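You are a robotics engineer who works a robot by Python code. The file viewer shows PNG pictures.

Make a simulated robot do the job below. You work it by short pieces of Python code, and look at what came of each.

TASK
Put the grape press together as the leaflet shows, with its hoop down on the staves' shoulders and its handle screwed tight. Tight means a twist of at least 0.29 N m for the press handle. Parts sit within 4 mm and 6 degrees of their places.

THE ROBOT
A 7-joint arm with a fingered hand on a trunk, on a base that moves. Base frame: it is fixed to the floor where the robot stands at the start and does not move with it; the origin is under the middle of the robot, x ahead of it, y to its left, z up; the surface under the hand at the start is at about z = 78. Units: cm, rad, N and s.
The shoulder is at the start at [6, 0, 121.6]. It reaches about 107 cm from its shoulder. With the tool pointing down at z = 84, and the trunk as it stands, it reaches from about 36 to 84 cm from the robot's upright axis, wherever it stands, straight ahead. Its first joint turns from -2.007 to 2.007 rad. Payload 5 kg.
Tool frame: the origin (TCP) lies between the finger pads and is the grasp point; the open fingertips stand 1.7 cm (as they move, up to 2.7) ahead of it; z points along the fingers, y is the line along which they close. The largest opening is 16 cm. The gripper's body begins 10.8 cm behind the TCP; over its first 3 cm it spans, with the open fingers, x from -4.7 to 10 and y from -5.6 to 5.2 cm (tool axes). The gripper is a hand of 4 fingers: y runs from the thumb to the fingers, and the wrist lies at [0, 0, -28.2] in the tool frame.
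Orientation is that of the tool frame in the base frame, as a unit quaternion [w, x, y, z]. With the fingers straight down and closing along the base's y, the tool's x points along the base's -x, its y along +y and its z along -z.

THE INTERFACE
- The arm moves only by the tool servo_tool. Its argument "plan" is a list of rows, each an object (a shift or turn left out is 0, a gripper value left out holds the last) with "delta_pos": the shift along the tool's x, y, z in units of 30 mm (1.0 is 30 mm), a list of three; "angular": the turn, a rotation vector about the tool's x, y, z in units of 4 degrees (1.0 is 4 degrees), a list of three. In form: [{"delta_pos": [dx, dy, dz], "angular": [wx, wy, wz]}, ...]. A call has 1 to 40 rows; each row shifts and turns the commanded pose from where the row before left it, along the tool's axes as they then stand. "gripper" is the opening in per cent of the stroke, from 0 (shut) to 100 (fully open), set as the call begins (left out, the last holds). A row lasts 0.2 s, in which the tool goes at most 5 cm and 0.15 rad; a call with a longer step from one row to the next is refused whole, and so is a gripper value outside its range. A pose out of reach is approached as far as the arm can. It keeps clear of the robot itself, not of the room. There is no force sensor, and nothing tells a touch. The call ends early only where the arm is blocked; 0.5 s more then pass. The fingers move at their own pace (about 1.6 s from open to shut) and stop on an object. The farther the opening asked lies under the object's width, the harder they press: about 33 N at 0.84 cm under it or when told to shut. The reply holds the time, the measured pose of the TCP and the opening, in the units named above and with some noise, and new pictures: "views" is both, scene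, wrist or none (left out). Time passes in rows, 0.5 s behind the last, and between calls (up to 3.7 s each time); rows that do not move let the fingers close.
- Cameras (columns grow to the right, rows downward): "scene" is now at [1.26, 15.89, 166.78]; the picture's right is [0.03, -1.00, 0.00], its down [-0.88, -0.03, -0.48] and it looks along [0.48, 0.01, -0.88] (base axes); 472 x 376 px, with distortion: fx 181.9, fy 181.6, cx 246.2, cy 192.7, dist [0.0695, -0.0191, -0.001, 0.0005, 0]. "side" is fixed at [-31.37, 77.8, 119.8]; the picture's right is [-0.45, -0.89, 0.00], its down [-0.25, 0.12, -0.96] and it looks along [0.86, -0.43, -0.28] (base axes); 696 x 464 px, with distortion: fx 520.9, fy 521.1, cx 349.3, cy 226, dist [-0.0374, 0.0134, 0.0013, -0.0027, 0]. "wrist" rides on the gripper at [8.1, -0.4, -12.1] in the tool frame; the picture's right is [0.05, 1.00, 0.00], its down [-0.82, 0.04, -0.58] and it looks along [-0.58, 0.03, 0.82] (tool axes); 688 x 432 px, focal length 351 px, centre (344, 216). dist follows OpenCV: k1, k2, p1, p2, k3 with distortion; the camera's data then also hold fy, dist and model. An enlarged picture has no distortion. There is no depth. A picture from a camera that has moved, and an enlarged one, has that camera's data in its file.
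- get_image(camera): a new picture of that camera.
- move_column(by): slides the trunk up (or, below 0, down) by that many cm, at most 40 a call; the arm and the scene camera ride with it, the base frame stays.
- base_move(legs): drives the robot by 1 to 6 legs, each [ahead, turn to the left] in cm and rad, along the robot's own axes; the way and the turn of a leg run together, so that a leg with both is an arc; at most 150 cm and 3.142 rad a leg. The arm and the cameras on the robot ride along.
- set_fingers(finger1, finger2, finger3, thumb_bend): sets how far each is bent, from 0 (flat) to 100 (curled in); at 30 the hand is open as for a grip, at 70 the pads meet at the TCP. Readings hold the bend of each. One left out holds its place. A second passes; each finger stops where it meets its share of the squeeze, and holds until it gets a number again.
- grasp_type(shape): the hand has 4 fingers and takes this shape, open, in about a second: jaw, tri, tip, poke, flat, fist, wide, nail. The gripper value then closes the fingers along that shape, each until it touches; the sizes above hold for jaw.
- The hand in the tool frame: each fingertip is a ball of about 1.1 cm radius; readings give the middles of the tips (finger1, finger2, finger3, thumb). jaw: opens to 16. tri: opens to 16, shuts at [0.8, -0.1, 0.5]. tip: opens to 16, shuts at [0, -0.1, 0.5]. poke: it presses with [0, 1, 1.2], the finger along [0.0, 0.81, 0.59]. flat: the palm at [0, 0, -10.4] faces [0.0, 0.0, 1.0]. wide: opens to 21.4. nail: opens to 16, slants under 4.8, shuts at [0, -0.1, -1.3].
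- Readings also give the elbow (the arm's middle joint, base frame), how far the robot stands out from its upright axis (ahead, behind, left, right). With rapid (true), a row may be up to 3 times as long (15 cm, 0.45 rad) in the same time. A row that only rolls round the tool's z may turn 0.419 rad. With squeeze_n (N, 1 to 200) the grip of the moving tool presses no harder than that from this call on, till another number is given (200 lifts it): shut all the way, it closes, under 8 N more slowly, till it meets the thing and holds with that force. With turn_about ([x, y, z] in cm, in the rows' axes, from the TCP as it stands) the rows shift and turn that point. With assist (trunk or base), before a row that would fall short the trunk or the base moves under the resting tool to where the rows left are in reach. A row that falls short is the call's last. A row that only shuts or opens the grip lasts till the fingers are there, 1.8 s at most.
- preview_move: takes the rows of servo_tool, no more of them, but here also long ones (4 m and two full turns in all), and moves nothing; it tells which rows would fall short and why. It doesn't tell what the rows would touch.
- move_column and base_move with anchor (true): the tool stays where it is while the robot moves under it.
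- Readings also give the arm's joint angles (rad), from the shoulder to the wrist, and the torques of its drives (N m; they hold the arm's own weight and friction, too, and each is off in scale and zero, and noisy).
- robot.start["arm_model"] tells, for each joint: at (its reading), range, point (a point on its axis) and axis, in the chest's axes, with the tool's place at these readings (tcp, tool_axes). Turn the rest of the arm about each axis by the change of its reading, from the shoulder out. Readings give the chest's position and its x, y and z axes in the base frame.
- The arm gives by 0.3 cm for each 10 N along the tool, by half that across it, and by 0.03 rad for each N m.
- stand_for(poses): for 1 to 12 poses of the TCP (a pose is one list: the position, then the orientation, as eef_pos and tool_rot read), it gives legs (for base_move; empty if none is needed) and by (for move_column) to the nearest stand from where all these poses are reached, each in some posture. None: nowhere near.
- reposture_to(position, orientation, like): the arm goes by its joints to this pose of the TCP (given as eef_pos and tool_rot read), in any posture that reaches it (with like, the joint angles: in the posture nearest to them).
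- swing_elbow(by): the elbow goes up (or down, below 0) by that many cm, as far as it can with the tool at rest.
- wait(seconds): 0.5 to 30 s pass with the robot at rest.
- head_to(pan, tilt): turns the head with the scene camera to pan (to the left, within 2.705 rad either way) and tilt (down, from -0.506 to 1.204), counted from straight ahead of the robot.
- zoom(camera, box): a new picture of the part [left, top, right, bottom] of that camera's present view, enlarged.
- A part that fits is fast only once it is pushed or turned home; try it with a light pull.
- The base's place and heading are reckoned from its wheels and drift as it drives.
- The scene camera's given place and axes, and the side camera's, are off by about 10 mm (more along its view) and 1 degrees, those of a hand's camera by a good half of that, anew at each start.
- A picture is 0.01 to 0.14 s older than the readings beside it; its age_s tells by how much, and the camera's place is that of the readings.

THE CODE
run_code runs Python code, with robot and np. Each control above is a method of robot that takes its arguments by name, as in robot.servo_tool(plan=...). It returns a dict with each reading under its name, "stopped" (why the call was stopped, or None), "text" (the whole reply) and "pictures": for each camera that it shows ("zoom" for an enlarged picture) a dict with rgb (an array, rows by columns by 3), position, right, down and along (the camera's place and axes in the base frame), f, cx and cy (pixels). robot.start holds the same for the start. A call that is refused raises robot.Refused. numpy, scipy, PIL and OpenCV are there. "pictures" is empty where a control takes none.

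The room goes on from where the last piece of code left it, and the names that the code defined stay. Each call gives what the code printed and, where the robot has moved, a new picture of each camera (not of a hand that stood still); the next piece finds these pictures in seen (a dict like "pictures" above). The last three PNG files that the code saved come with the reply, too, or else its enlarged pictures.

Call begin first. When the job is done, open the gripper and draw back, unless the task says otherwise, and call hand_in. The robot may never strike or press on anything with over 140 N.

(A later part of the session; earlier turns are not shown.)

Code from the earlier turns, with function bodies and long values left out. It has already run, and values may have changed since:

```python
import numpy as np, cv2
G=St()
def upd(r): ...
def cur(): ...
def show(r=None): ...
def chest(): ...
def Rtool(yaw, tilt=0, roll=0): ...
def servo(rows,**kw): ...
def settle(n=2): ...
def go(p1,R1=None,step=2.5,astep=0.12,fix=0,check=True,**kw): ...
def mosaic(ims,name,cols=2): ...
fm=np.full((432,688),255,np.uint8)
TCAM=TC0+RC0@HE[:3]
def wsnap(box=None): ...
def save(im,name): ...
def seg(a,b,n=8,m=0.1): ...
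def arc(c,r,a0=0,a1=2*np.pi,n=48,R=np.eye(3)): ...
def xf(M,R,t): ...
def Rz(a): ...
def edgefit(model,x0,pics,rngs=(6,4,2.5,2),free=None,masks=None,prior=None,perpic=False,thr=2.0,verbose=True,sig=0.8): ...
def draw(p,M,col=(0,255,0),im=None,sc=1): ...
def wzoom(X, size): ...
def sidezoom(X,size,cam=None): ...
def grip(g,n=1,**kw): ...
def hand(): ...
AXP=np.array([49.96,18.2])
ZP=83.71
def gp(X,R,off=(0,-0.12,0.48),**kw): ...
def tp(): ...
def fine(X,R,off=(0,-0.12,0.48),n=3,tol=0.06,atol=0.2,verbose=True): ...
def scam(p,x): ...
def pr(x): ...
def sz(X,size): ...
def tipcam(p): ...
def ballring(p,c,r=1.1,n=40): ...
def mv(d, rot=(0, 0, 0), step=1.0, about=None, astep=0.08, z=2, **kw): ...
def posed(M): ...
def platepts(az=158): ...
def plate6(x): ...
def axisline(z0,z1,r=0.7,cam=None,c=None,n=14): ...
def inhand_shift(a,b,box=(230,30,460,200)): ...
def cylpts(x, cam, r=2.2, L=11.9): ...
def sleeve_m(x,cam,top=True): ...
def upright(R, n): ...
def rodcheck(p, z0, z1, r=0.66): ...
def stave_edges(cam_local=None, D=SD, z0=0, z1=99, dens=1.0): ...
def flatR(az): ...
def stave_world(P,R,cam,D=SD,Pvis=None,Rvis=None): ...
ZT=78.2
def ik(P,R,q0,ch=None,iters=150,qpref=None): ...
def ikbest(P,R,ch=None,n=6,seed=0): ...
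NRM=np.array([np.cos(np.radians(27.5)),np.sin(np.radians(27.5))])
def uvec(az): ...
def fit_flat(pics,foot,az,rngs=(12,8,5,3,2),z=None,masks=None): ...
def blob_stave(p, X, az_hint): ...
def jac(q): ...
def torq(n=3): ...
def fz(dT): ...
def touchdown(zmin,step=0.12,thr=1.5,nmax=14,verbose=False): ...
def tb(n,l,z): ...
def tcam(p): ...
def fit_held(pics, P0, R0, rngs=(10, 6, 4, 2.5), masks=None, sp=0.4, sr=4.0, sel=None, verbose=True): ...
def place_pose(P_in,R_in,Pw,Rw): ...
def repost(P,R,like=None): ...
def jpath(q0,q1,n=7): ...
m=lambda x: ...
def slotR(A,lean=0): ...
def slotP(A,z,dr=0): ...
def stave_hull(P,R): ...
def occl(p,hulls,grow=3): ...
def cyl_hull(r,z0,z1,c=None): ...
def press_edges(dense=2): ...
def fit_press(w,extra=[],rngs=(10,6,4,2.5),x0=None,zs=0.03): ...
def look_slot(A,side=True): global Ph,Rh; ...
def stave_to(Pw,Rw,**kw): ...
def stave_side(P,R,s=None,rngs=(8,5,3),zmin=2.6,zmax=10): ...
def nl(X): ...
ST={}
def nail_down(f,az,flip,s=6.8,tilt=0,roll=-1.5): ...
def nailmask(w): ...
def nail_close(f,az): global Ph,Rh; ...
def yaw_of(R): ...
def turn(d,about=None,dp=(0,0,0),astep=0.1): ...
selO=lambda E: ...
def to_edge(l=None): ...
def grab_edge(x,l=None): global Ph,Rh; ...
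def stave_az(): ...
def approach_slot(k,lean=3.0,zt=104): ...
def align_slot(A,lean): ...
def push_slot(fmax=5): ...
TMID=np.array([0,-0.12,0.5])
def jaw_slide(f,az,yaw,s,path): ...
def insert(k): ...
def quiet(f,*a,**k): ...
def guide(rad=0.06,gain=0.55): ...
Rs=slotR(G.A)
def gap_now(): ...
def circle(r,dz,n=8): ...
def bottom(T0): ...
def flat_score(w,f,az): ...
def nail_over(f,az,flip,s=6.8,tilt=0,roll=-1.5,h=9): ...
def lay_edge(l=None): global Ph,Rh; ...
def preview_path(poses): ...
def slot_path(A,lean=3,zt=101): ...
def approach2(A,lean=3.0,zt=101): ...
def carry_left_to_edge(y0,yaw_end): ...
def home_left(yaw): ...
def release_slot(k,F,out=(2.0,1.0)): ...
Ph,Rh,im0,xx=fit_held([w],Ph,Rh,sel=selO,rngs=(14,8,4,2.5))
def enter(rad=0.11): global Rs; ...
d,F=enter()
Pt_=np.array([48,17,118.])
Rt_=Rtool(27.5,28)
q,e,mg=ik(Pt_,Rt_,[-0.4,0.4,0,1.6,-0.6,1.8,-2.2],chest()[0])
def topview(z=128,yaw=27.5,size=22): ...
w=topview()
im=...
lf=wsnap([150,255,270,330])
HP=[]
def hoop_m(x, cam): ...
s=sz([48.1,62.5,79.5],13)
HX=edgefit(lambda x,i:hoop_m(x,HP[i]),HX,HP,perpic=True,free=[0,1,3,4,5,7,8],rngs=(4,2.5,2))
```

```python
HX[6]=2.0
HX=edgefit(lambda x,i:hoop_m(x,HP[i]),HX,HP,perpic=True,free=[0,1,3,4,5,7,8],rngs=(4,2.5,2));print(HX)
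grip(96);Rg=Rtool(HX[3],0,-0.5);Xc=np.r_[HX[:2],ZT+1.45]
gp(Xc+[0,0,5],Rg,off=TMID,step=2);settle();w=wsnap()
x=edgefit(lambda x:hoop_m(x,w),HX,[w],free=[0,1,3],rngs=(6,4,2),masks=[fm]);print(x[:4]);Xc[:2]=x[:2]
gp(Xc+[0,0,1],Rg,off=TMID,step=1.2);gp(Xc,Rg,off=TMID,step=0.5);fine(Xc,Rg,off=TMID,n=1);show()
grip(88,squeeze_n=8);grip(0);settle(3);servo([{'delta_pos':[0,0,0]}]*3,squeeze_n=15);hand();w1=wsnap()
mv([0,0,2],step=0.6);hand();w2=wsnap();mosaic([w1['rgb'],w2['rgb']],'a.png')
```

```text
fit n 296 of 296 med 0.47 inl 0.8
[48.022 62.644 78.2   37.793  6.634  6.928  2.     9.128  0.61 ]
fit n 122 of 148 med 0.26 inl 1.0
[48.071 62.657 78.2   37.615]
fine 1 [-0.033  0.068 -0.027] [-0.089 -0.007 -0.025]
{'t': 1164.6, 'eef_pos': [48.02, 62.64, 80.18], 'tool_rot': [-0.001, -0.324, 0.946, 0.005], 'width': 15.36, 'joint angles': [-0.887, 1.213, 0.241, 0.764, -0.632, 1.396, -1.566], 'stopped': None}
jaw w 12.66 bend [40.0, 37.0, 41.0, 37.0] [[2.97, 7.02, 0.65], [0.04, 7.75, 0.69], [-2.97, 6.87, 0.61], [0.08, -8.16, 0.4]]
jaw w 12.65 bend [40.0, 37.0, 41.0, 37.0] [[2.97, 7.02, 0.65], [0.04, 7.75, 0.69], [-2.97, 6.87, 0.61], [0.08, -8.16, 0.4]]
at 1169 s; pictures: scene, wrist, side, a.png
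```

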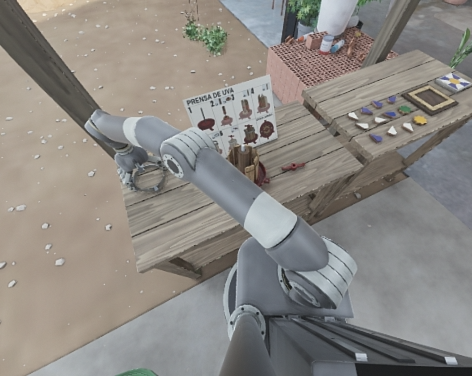

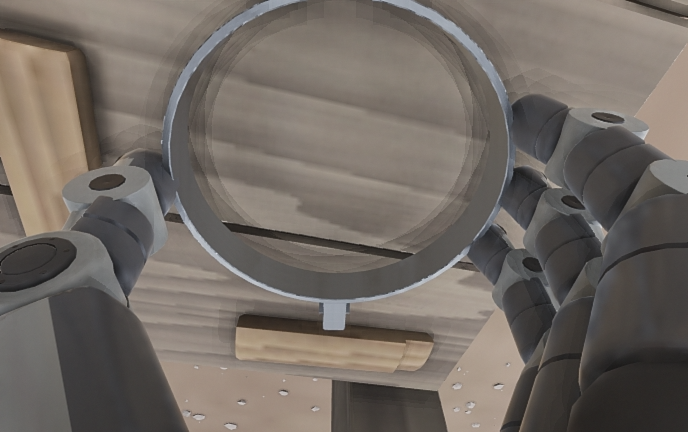

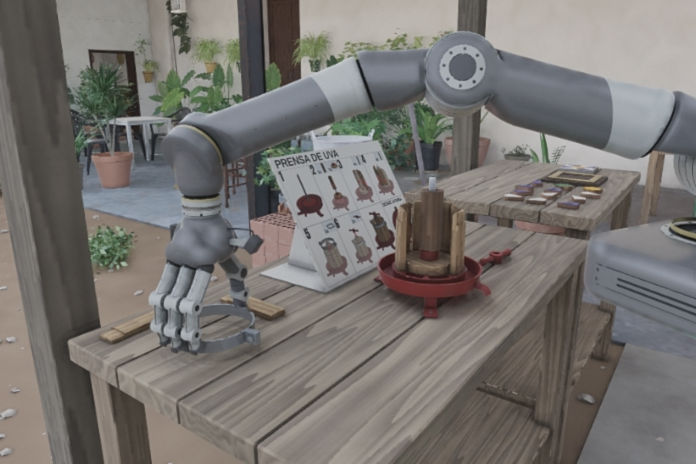

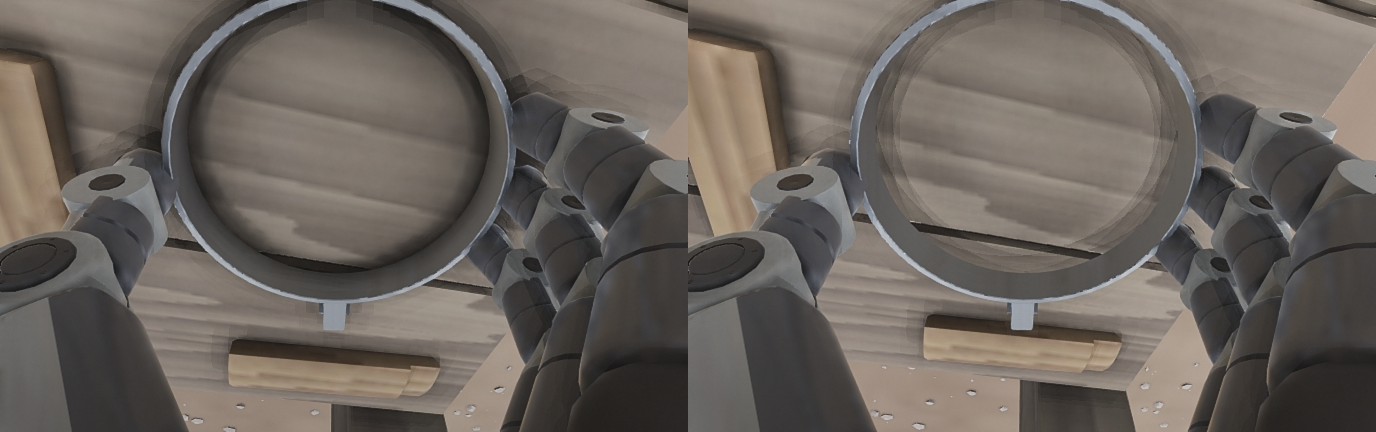

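```python
P,R=w1['tcp'],w1['R'];OH=R.T@(np.r_[HX[:2],ZT]-P)+[0,-0.15,0];Q=Rz(-HX[3])@R
mv([0,0,4],step=1.5);go(tb(55,28,87),Rz(-10)@Q,step=2,astep=0.08);gp(tb(45,24,ZT+4),Rz(-62.5)@Q,off=OH,step=2,astep=0.08)
gp(tb(45,24,ZT+0.9),Rz(-62.5)@Q,off=OH,step=1);mv([0,0,-0.3]);T0=touchdown(ZT+1.5,step=0.15);mv([0,0,0.08])
grip(97,squeeze_n=200);mv([0,0,8],step=2);show()
f,az=ST['s2'];kw=dict(flip=True,s=6.6,tilt=-2,roll=-2.0)
go(tb(60,24,95),Rtool(25.8,0));upd(robot.grasp_type(shape='nail'));grip(29)
f,az,ims=nail_over(f,az,**kw);show();save(ims[0],'a.png')
```

```text
touch: steps 5 F 1.9 tcp [29.191 42.13  80.212]
{'t': 1188.1, 'eef_pos': [29.22, 42.14, 88.16], 'tool_rot': [0.005, 0.516, 0.857, 0.003], 'width': 15.5, 'joint angles': [-1.152, 0.414, -0.089, 2.018, -0.175, 0.822, 0.337], 'stopped': None}
fit n 58 of 73 med 0.22 inl 0.95
stave [52.467 49.7   78.2  ] 25.82869584382905 change [0.016 0.001 0.   ] 0.012639458452106567 score 0.9655172413793104
{'t': 1197.6, 'eef_pos': [58.26, 52.76, 86.02], 'tool_rot': [0.016, -0.228, 0.973, 0.02], 'width': 4.77, 'joint angles': [-0.702, 1.037, 0.18, 0.946, -0.522, 1.321, -1.548], 'stopped': None}
at 1198 s; pictures: scene, wrist, side, a.png
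```

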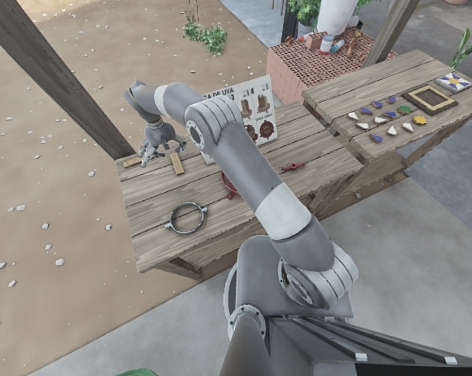

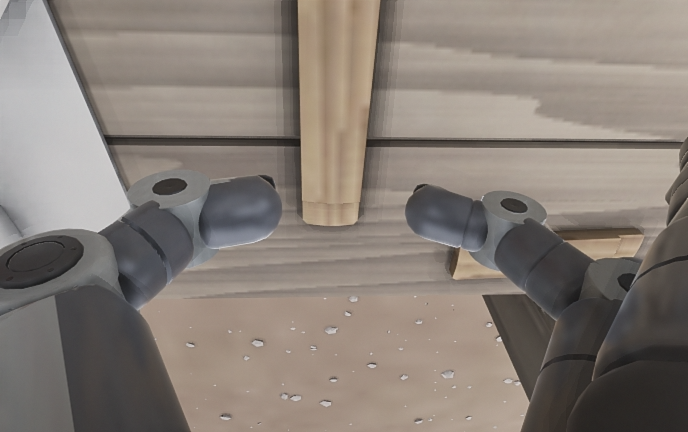

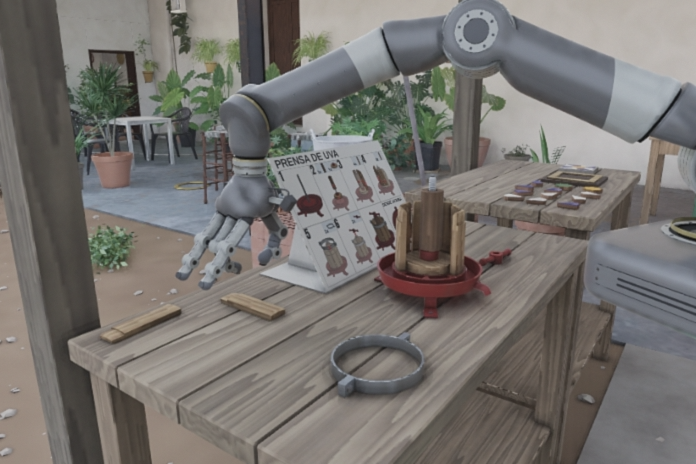

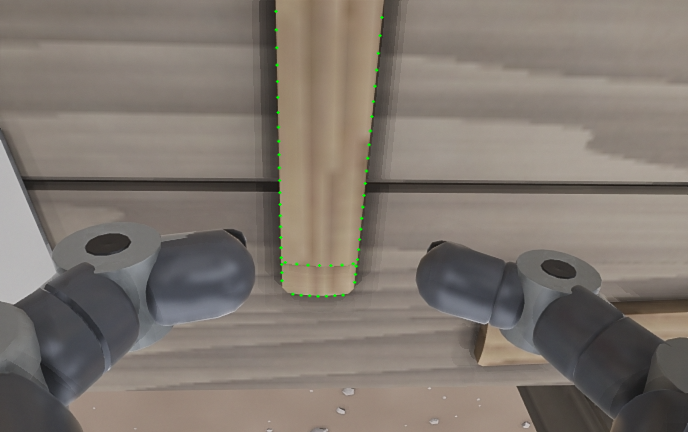

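```python
f,az,T0=nail_down(f,az,**kw);ims=nail_close(f,az)
mv(np.r_[-6*NRM,3],step=1.2);upd(robot.move_column(by=12));show()
def carry_left_to_edge(y0,yaw_end):
    P,R=cur();Q=Rz(-y0)@R
    go([P[0]*0.5+40*0.5,P[1]*0.5+44*0.5,max(P[2],101)],step=2)
    go([40,38,108],Rz(y0*0.7+yaw_end*0.3)@Q,step=2,astep=0.08);go([52,8,109],Rz(y0*0.3+yaw_end*0.7)@Q,step=2.5,astep=0.08)
    go(tb(48,-42,104),Rz(yaw_end)@Q,step=2.5,astep=0.08);go(tb(44,-45,90),step=2)
carry_left_to_edge(az,-152.5);Pf=lay_edge();print(nl(Pf))
x=to_edge();ims=grab_edge(x);save(ims[0],'a.png')
print(preview_path(slot_path(162.4,3.5,104)))
```

```text
fit n 55 of 73 med 0.04 inl 0.96
touch: steps 5 F 1.9 tcp [58.249 52.63  77.99 ]
tip middle height 1.02 off centre [ 1.022  0.182 -0.137]
widths 3.3 3.18 3.18
fingers w 13.16 bend [12.0, 68.0, 12.0, 51.0] [[3.02, 11.32, -0.63], [0.09, 2.59, -1.15], [-3.0, 11.26, -0.6], [0.05, -2.94, -1.37]]
fit n 72 of 73 med 0.25 inl 0.86
in hand [ 6.471 -0.114 -0.465] [-0.009 -0.045  0.015 -1.047  1.027  0.043] [array([ 1.058, -2.696,  6.334]), array([1.179, 2.837, 6.372])]
{'t': 1216.8, 'eef_pos': [52.83, 49.99, 94.86], 'tool_rot': [0.012, -0.223, 0.974, 0.021], 'width': 13.36, 'joint angles': [-0.698, 0.911, 0.183, 1.285, -0.443, 1.072, -1.41], 'stopped': None}
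fit n 70 of 73 med 0.3 inl 0.86
change [ 0.015 -0.003  0.032  0.321  0.409 -0.088] [10.0, 68.0, 10.0, 51.0]
idle tips [0.782 0.983] extra roll 1.8
down: F 2.2 middle [ 35.6  -43.96  78.14]
[ 42.45 -43.94  78.11]
fit n 70 of 73 med 0.25 inl 0.96
at edge [ 42.39 -43.96  77.98] 207.72215346267654
pinch in stave frame [ 0.709  0.146 11.039]
fit n 56 of 50 med 0.19 inl 1.0
lifted [ 1.829 -0.186 11.254] [ 0.03  -0.023 -0.137  0.937 -1.998  0.043] 3.38
fit n 56 of 50 med 0.11 inl 1.0
upright [ 2.079 -0.217 11.236] [-0.016 -0.001  0.029  0.135  1.355 -0.119] [array([ 0.658, -2.641, 10.807]), array([ 0.674,  2.713, 10.945])]
{'t': 1271.4, 'eef_pos': [59.36, -16.58, 102.53], 'tool_rot': [0.027, 0.966, 0.235, -0.103], 'width': 3.37, 'joint angles': [-0.229, 0.74, -0.663, 1.567, -0.068, 1.325, 0.239], 'stopped': None}
every row is in reach
at 1271 s; pictures: scene, wrist, side, a.png
```

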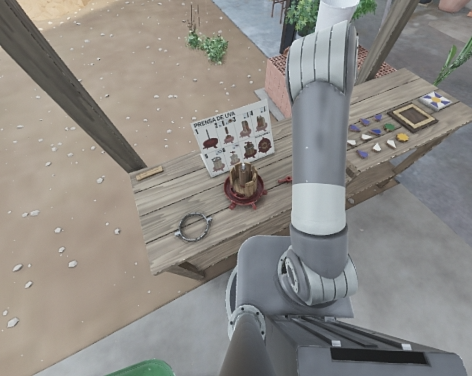

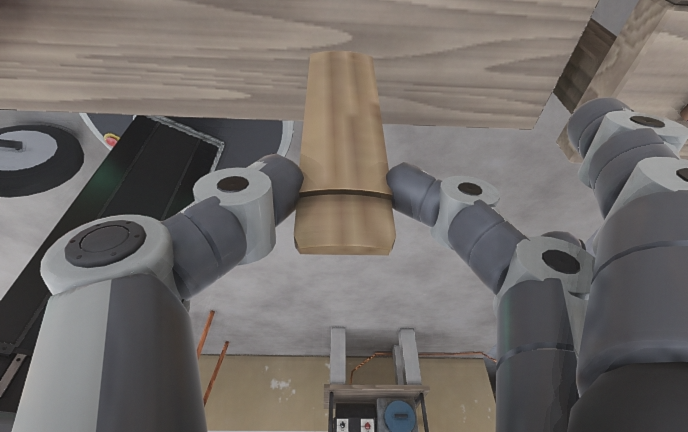

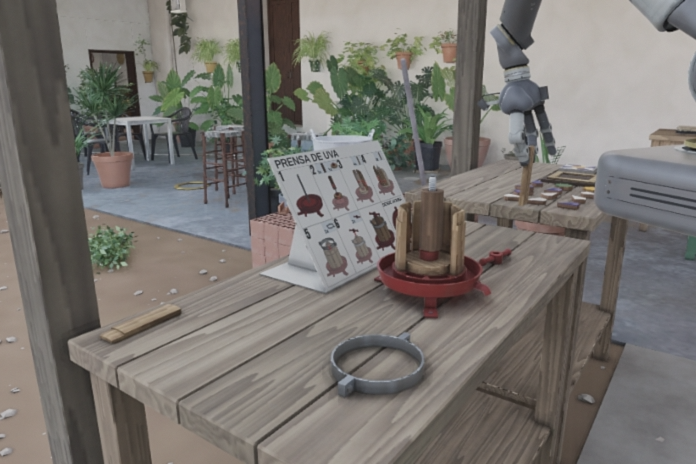

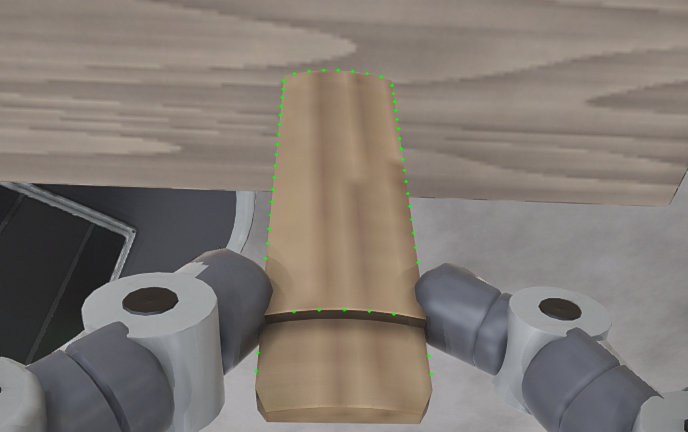

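```python
def align_slot(A,lean,rad=0.11):
    Rs=slotR(A)
    for it,h in enumerate((0.8,0.7)):
        e,a,x,ims=look_slot(A,side=False)
        if it==1: break
        P,R=tp();da=np.array([0,lean,0])-a
        mv(Rs@[-(e[0]-rad)*0.8,-e[1]*0.8,h-e[2]],rot=Rs@da*(np.abs(da).max()>0.5),about=P+R@Ph,step=0.4)
    G.A=A;G.lean=lean;G.x=x;return ims
ims=approach2(162.4,3.7,104);save(ims[0],'a.png')
d,F=enter();show()
if d<-1.55: ims+=release_slot(3,F,(2.0,0.3))
mosaic(ims,'a.png')
```

```text
{'t': 1279.6, 'eef_pos': [39.48, 21.39, 115.52], 'tool_rot': [0.156, 0.151, 0.976, -0.016], 'width': 3.37, 'joint angles': [-1.004, -0.122, -0.229, 2.269, -0.667, 1.011, -0.518], 'stopped': None}
{'t': 1284.8, 'eef_pos': [43.27, 20.24, 96.15], 'tool_rot': [0.16, 0.148, 0.976, -0.018], 'width': 3.37, 'joint angles': [-0.998, 0.351, -0.358, 2.374, -0.593, 0.319, -0.194], 'stopped': None}
fit n 56 of 50 med 0.2 inl 1.0
fit n 86 of 480 med 0.47 inl 0.76
press offset [-0.033  0.005  0.013 -0.211] | foot - slot (radial, across, up) [-0.166  0.044  1.197] angles [0.301 3.825 0.392] | change in hand [ 0.016  0.005 -0.015  0.023  0.132  0.012]
fit n 56 of 50 med 0.21 inl 1.0
fit n 79 of 480 med 0.41 inl 0.84
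press offset [-0.042 -0.004  0.121 -0.124] | foot - slot (radial, across, up) [ 0.03  -0.036  0.813] angles [0.293 3.85  0.544] | change in hand [ 0.001  0.001 -0.001 -0.038 -0.005 -0.2  ]
foot [ 0.026 -0.035  0.802]
foot [0.097 0.049 0.398]
[(0.45, 0.0), (0.27, 0.0), (0.23, -0.2), (0.02, 0.3), (-0.09, 0.2), (-0.13, 0.6), (-0.25, 0.2), (-0.39, 0.1)]
[(-0.61, -0.6), (-0.95, -1.2), (-1.12, -0.7), (-1.42, -0.2), (-1.54, 3.6), (-1.66, 9.1)]
{'t': 1315.5, 'eef_pos': [42.93, 20.39, 93.28], 'tool_rot': [0.159, 0.15, 0.976, -0.018], 'width': 3.28, 'joint angles': [-1.042, 0.44, -0.393, 2.377, -0.599, 0.223, -0.101], 'stopped': None}
tip w 4.12 bend [27.0, 60.0, 27.0, 59.0] [[3.1, 9.5, 0.47], [-0.01, 3.08, 0.61], [-3.1, 9.54, 0.43], [-0.05, -3.44, 0.41]]
at 1321 s; pictures: scene, wrist, side, a.png
```

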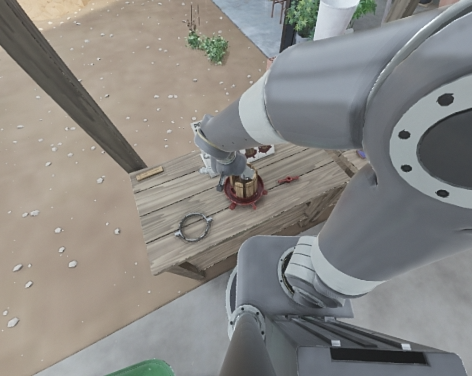

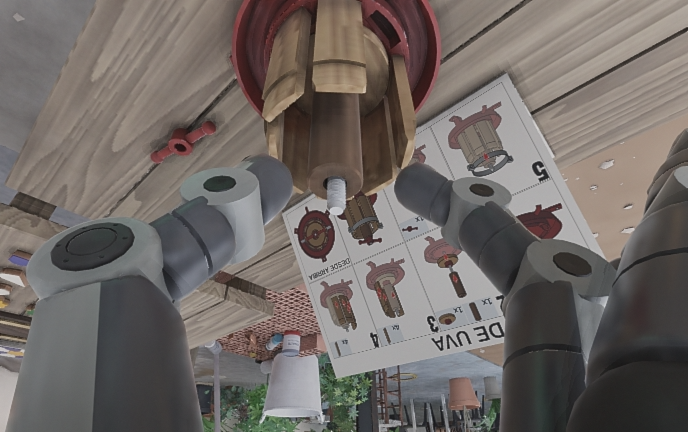

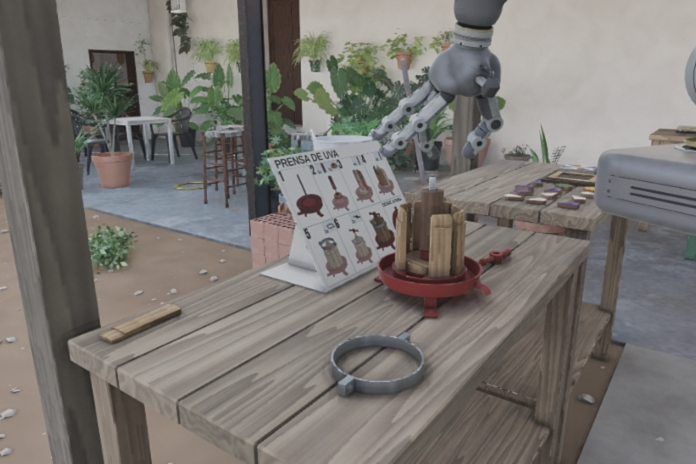

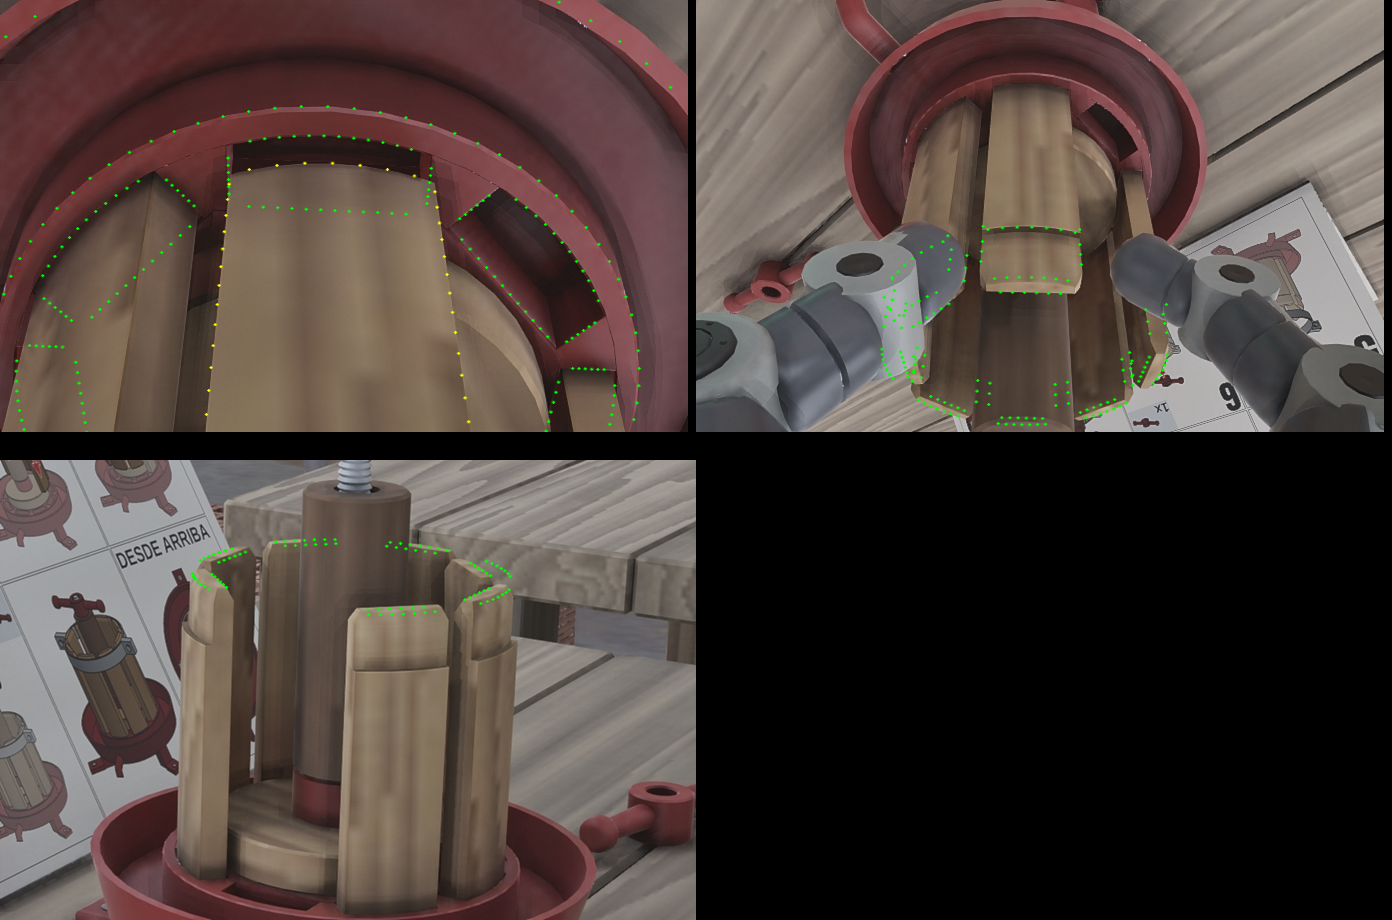

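```python
go([42,36,112],Rtool(20,-10));upd(robot.move_column(by=-16,anchor=True));grip(19,squeeze_n=200);hand()
f,az=ST['s1'];Rk=Rtool(az-90+1,-45,-2.0);Xh=f+uvec(az)*7.2+uvec(az-90)*4.0
print(nl(Xh))
print(preview_path([(tb(70,34,98),Rk),(Xh+[0,0,8]-Rk@TMID,Rk),(Xh+[0,0,1.0]-Rk@TMID,Rk),(Xh+[0,0,1.0]-uvec(az-90)*20-Rk@TMID,Rk)]))
go(tb(68,33,100),Rk);gp(Xh+[0,0,6]-uvec(az-90)*3,Rk,off=TMID,step=2);settle();show()
w=wsnap([100,0,590,260]);f2,az2,ims=fit_flat([w],f,az,rngs=(14,8,4,2));print(f2-f,az2-az,flat_score(w,f2,az2));save(ims[0],'a.png')
```

```text
tip w 2.82 bend [4.0, 64.0, 3.0, 63.0] [[2.96, 11.99, -1.07], [0.06, 2.35, 0.54], [-3.03, 12.38, -1.34], [0.04, -2.66, 0.45]]
[90.88 36.59 78.2 ]
every row is in reach

{'t': 1333.9, 'eef_pos': [60.57, 72.98, 84.58], 'tool_rot': [0.365, -0.254, 0.888, 0.119], 'width': 2.99, 'joint angles': [-1.077, 1.094, -0.124, 0.986, -0.691, 0.463, -0.731], 'stopped': None}
fit n 81 of 87 med 0.56 inl 0.8
[0.077 0.137 0.   ] 0.19688304851224814 0.8641975308641975
at 1334 s; pictures: scene, wrist, side, a.png
```

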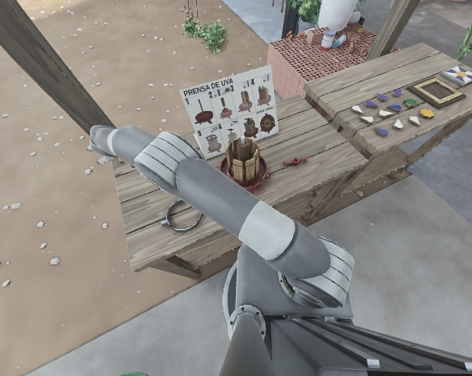

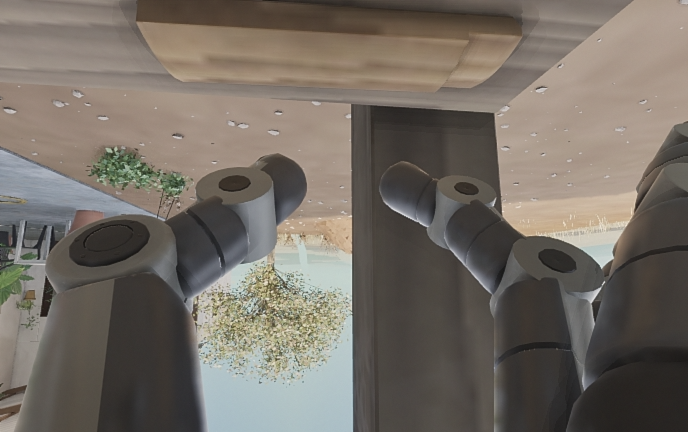

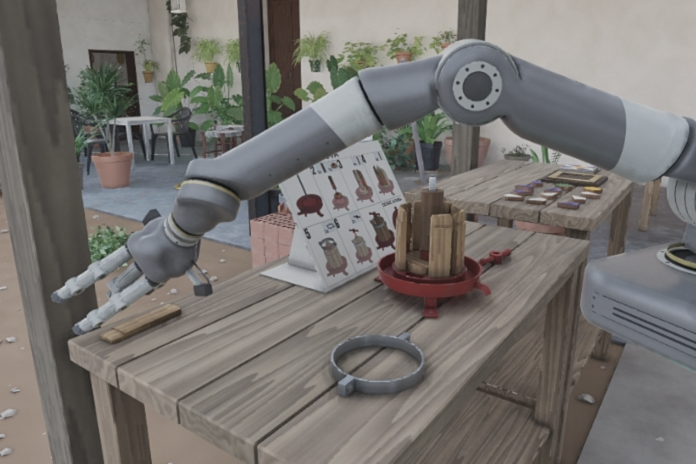

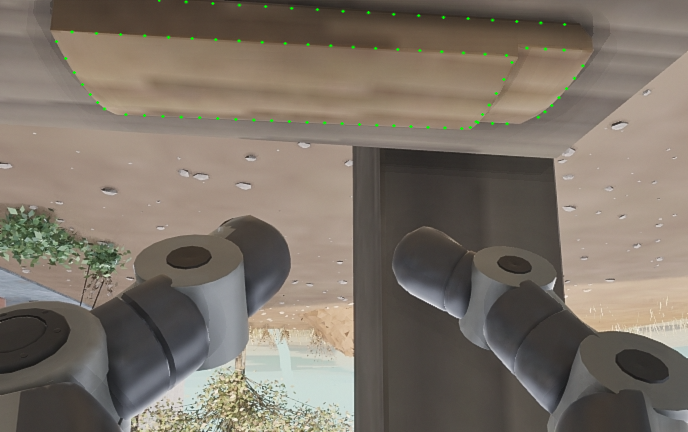

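```python
import inspect
settle(1);show();hand()
```

```text
{'t': 1334.2, 'eef_pos': [60.57, 72.98, 84.58], 'tool_rot': [0.365, -0.254, 0.888, 0.119], 'width': 2.99, 'joint angles': [-1.077, 1.094, -0.124, 0.986, -0.691, 0.463, -0.731], 'stopped': None}
tip w 2.99 bend [3.0, 63.0, 1.0, 62.0] [[2.99, 12.12, -1.18], [-0.04, 2.52, 0.54], [-3.05, 12.45, -1.53], [0.05, -2.82, 0.49]]
at 1334 s; pictures: scene, wrist, side
```

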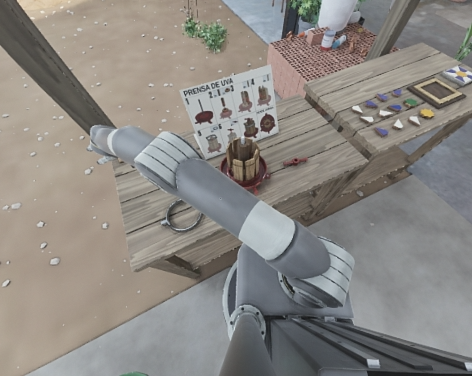

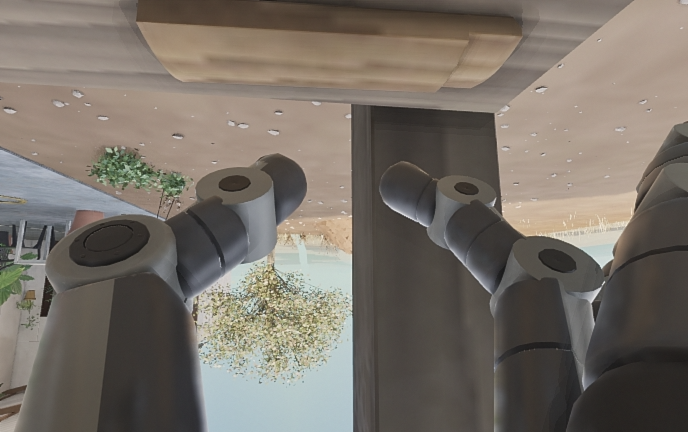

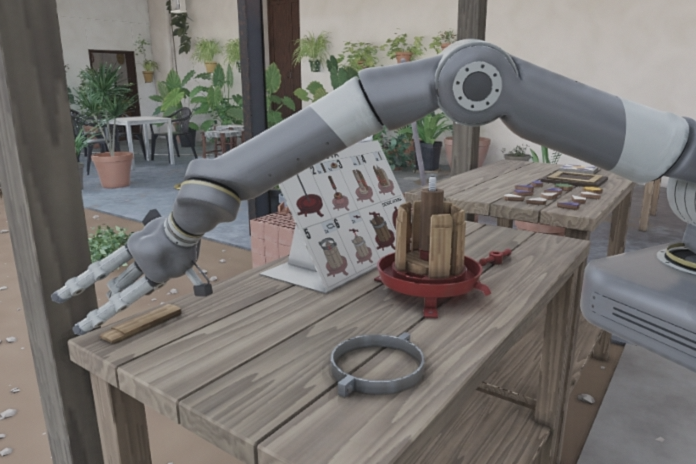

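```python
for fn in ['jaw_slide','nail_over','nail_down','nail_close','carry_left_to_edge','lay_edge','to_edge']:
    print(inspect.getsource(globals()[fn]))
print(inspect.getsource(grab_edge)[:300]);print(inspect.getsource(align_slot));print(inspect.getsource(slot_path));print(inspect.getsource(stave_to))
P,R=cur();print('cam',P+R@TCAM)
```

```text
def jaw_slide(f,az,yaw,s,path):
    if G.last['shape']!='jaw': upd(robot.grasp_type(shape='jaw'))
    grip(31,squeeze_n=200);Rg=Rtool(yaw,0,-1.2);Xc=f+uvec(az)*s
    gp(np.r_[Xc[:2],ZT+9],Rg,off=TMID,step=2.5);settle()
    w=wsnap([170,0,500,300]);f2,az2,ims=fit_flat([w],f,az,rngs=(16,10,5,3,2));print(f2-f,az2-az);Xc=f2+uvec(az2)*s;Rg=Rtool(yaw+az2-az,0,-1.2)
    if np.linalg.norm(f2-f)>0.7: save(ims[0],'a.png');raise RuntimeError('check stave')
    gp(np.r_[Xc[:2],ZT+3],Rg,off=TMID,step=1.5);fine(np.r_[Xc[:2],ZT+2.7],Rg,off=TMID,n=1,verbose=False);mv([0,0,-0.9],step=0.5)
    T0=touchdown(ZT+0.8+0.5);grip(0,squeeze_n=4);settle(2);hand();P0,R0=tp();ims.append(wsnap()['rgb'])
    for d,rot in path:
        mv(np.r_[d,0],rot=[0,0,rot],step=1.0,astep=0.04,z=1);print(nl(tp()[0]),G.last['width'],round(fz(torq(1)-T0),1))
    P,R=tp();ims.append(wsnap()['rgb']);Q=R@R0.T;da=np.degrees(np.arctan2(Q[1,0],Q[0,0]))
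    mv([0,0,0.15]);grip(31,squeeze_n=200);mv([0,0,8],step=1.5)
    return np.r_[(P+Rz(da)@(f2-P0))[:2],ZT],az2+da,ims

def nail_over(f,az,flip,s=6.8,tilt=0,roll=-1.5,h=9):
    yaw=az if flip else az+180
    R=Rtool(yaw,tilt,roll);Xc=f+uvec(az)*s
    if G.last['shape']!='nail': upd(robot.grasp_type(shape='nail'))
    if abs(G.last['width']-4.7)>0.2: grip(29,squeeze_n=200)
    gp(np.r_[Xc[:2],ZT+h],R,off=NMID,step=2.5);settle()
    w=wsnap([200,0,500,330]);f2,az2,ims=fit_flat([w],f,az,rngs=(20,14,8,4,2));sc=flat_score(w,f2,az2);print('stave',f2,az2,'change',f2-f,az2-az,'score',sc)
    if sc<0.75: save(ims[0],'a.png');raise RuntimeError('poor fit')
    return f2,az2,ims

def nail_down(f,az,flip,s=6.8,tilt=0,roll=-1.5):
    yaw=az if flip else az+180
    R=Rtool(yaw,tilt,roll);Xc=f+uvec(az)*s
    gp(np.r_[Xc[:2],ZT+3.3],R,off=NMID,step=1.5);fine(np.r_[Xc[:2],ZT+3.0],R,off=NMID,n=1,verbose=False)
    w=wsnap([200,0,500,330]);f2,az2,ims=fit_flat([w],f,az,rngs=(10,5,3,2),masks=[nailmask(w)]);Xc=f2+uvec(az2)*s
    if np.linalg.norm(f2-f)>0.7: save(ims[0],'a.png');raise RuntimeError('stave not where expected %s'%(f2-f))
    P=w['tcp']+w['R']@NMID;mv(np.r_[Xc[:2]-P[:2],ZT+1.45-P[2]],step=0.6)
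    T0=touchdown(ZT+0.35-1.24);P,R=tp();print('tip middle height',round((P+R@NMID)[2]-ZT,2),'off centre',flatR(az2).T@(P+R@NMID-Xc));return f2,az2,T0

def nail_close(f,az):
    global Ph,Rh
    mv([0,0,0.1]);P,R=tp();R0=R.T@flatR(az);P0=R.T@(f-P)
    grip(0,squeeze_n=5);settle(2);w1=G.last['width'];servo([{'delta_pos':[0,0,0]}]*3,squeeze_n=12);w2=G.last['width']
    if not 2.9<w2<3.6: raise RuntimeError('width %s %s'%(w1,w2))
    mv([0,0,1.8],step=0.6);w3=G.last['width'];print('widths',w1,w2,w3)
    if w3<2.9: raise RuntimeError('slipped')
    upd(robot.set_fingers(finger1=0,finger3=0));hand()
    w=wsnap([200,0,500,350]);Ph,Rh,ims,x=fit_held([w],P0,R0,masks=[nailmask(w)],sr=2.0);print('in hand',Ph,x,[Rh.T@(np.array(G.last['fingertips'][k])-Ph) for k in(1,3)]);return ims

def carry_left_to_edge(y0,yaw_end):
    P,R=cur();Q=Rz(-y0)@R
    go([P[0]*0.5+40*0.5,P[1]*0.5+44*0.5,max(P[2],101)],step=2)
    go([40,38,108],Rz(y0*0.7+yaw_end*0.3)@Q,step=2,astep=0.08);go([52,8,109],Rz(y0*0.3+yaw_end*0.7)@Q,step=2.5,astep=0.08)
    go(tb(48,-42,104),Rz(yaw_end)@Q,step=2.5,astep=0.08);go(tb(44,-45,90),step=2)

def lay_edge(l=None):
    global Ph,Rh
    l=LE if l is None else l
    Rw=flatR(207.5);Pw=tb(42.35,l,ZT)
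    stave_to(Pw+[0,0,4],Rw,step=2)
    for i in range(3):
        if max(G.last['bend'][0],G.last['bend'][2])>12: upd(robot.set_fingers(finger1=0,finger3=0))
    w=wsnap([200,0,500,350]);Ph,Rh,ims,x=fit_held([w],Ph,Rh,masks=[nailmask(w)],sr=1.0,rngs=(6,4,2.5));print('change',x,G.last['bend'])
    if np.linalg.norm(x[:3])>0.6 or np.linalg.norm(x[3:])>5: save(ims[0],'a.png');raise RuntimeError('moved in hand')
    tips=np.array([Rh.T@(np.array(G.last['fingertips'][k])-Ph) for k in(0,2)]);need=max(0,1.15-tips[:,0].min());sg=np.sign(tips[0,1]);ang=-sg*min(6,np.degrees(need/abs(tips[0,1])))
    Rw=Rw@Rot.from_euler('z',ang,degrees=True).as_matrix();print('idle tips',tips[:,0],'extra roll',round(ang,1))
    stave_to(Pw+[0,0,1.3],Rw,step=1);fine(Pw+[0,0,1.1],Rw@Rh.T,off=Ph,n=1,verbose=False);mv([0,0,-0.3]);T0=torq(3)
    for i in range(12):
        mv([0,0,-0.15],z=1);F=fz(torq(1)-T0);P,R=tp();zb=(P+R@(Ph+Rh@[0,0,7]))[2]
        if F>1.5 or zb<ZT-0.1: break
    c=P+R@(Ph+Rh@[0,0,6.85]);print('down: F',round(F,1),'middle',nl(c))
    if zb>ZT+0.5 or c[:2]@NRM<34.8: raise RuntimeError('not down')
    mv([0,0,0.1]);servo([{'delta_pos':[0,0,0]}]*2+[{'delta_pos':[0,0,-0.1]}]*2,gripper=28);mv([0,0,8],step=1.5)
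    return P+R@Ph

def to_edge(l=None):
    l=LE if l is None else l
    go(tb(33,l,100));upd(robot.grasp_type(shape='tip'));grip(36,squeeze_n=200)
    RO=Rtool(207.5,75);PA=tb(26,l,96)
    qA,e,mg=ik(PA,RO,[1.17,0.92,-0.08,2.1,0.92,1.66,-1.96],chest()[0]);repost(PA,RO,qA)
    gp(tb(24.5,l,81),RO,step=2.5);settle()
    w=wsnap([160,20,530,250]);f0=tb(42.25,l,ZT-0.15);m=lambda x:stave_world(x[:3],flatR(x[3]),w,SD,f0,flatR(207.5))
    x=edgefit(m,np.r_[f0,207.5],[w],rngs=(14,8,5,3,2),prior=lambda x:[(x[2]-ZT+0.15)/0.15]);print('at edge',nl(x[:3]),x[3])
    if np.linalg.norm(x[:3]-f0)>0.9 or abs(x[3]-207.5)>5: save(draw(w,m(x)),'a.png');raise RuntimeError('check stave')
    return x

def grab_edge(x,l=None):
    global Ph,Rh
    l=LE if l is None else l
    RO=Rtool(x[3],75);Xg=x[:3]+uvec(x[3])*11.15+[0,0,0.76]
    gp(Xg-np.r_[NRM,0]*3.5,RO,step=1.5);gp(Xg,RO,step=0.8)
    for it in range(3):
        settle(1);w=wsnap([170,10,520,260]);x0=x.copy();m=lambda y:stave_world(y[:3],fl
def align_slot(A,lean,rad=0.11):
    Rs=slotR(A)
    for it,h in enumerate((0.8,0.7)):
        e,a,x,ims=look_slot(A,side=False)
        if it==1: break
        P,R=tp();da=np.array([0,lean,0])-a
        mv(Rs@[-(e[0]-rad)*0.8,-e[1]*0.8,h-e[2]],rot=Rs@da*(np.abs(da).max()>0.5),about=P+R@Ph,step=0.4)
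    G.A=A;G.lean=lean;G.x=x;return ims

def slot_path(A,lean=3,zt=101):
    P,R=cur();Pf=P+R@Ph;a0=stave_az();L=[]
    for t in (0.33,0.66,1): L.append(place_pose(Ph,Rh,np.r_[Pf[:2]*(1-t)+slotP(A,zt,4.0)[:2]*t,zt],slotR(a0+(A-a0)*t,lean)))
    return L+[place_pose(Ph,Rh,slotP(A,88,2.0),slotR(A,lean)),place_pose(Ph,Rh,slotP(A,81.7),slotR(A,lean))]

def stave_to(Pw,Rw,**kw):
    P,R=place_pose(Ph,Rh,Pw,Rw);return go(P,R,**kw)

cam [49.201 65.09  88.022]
at 1334 s; pictures: none, as the robot has not moved
```

```python
f,az=ST['s1']
gp(Xh+[0,0,3.0],Rk,off=TMID,step=1.0);fine(Xh+[0,0,2.4],Rk,off=TMID,n=1)
P,R=tp();print([nl(P+R@np.array(t)) for t in G.last['fingertips']], P+R@TCAM)
w=wsnap();save(draw(w,stave_world(f,flatR(az),w)),'a.png')
s=sz(Xh+[0,0,3],22);save(s,'b.png')
```

```text
fine 1 [ 0.022 -0.03  -0.022] [-0.1   -0.036 -0.037]
[array([86.5 , 48.55, 80.02]), array([90.7 , 39.26, 80.69]), array([90.48, 49.11, 84.55]), array([91.07, 33.94, 80.52])] [51.982 66.452 84.44 ]
at 1336 s; pictures: scene, wrist, side, a.png, b.png
```

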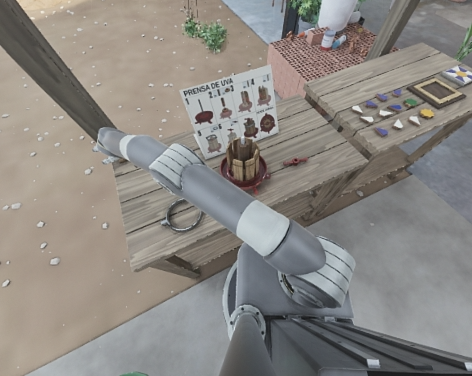

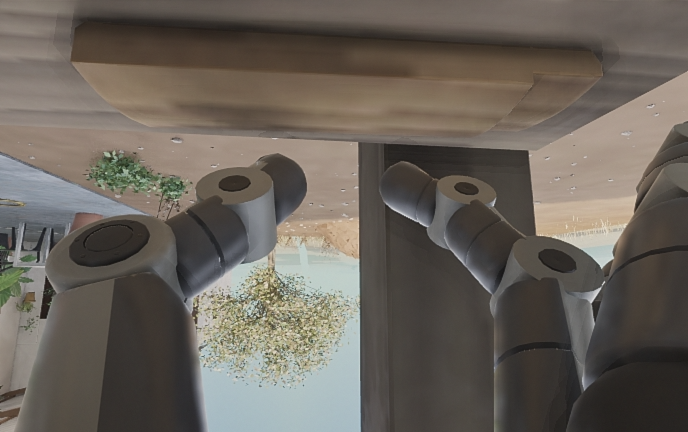

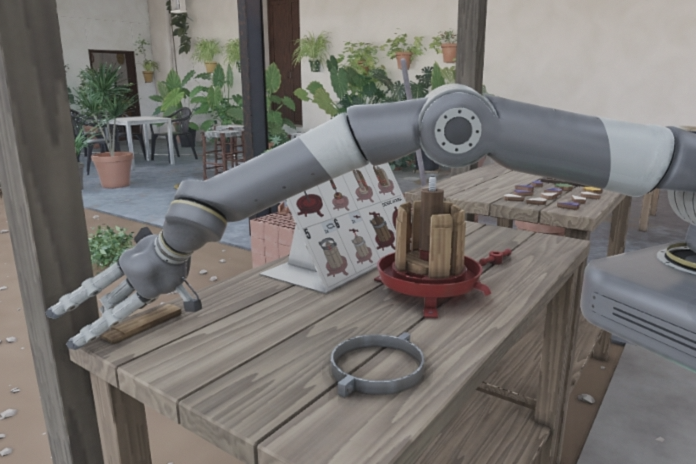

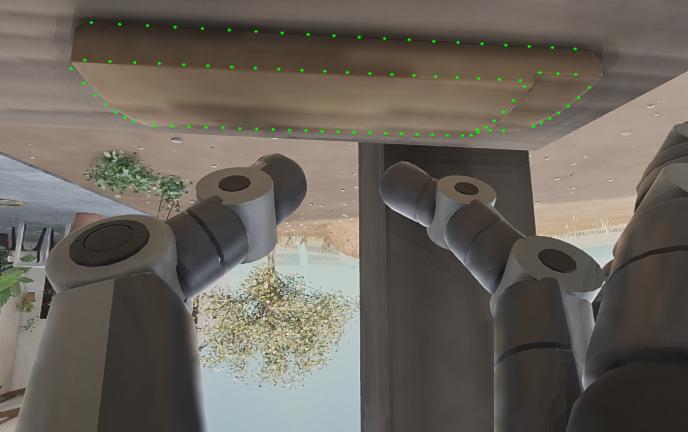

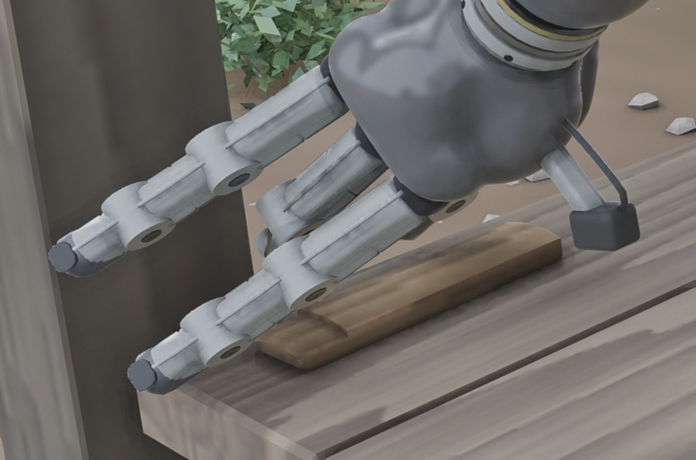

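```python
mv([0,0,-0.6],step=0.4)
T0=touchdown(ZT+0.8+0.35,verbose=True)
P,R=tp();print([nl(P+R@np.array(t)) for t in G.last['fingertips']])
mv([0,0,0.15])
for i in range(2):
    mv(np.r_[-NRM*2.5,0],step=0.6,z=1);print(nl(tp()[0]),round(fz(torq(1)-T0),1))
P,R=tp();print([nl(P+R@np.array(t)) for t in G.last['fingertips']]);hand()
```

```text
80.16 0.2
80.08 -0.2
80.01 0.1
79.91 1.2
79.9 2.8
touch: steps 5 F 2.6 tcp [63.483 74.358 79.868]
[array([86.62, 48.48, 78.88]), array([90.83, 39.2 , 79.58]), array([90.6 , 49.06, 83.41]), array([91.21, 33.87, 79.42])]
[88.06 36.71 79.89] 1.9
[85.56 36.78 79.94] 2.8
[array([81.56, 48.57, 78.98]), array([85.76, 39.29, 79.65]), array([85.54, 49.14, 83.51]), array([86.12, 34.  , 79.57])]
tip w 3.06 bend [3.0, 63.0, 1.0, 62.0] [[2.99, 12.12, -1.18], [-0.04, 2.52, 0.54], [-3.05, 12.45, -1.53], [0.0, -2.78, 0.42]]
at 1347 s; pictures: scene, wrist, side
```

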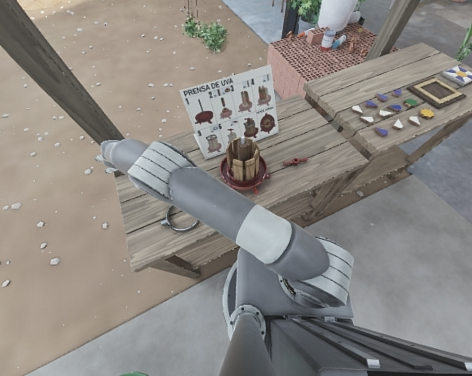

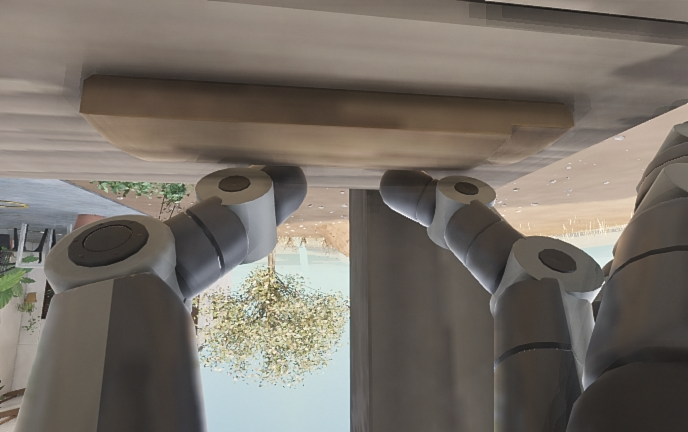

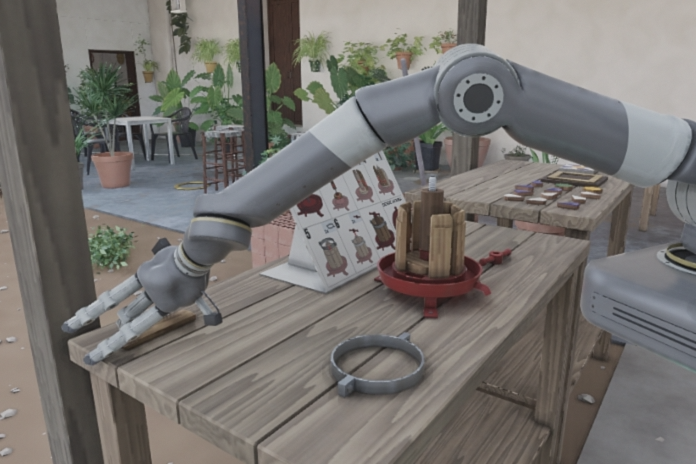

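```python
for i in range(4):
    mv(np.r_[-NRM*3.5,0],step=0.8,z=1);print(nl(tp()[0]),round(fz(torq(1)-T0),1))
w=wsnap();P,R=tp()
f1=f+np.r_[(P-np.array([63.483,74.358,79.868]))[:2],0]+np.r_[NRM*1.0,0]
f2,az2,ims=fit_flat([w],f1,az-2,rngs=(30,20,12,6,3,2));print(nl(f2),az2,flat_score(w,f2,az2));save(ims[0],'a.png')
mv(np.r_[NRM*1.0,0.3],step=0.5,z=0);mv([0,0,9],step=1.5);show()
```

```text
[82.05 36.7  80.02] 4.4
[78.64 36.67 79.94] 6.2
[75.19 36.7  79.92] 7.7
[71.66 36.68 79.98] 9.5
fit n 77 of 87 med 0.31 inl 0.86
[69.22 29.4  78.2 ] 118.89264527864965 0.7701149425287356
{'t': 1357.4, 'eef_pos': [47.44, 66.03, 89.43], 'tool_rot': [0.364, -0.255, 0.888, 0.119], 'width': 3.07, 'joint angles': [-1.457, 0.754, -0.443, 1.587, -0.7, 0.265, -0.393], 'stopped': None}
at 1357 s; pictures: scene, wrist, side, a.png
```

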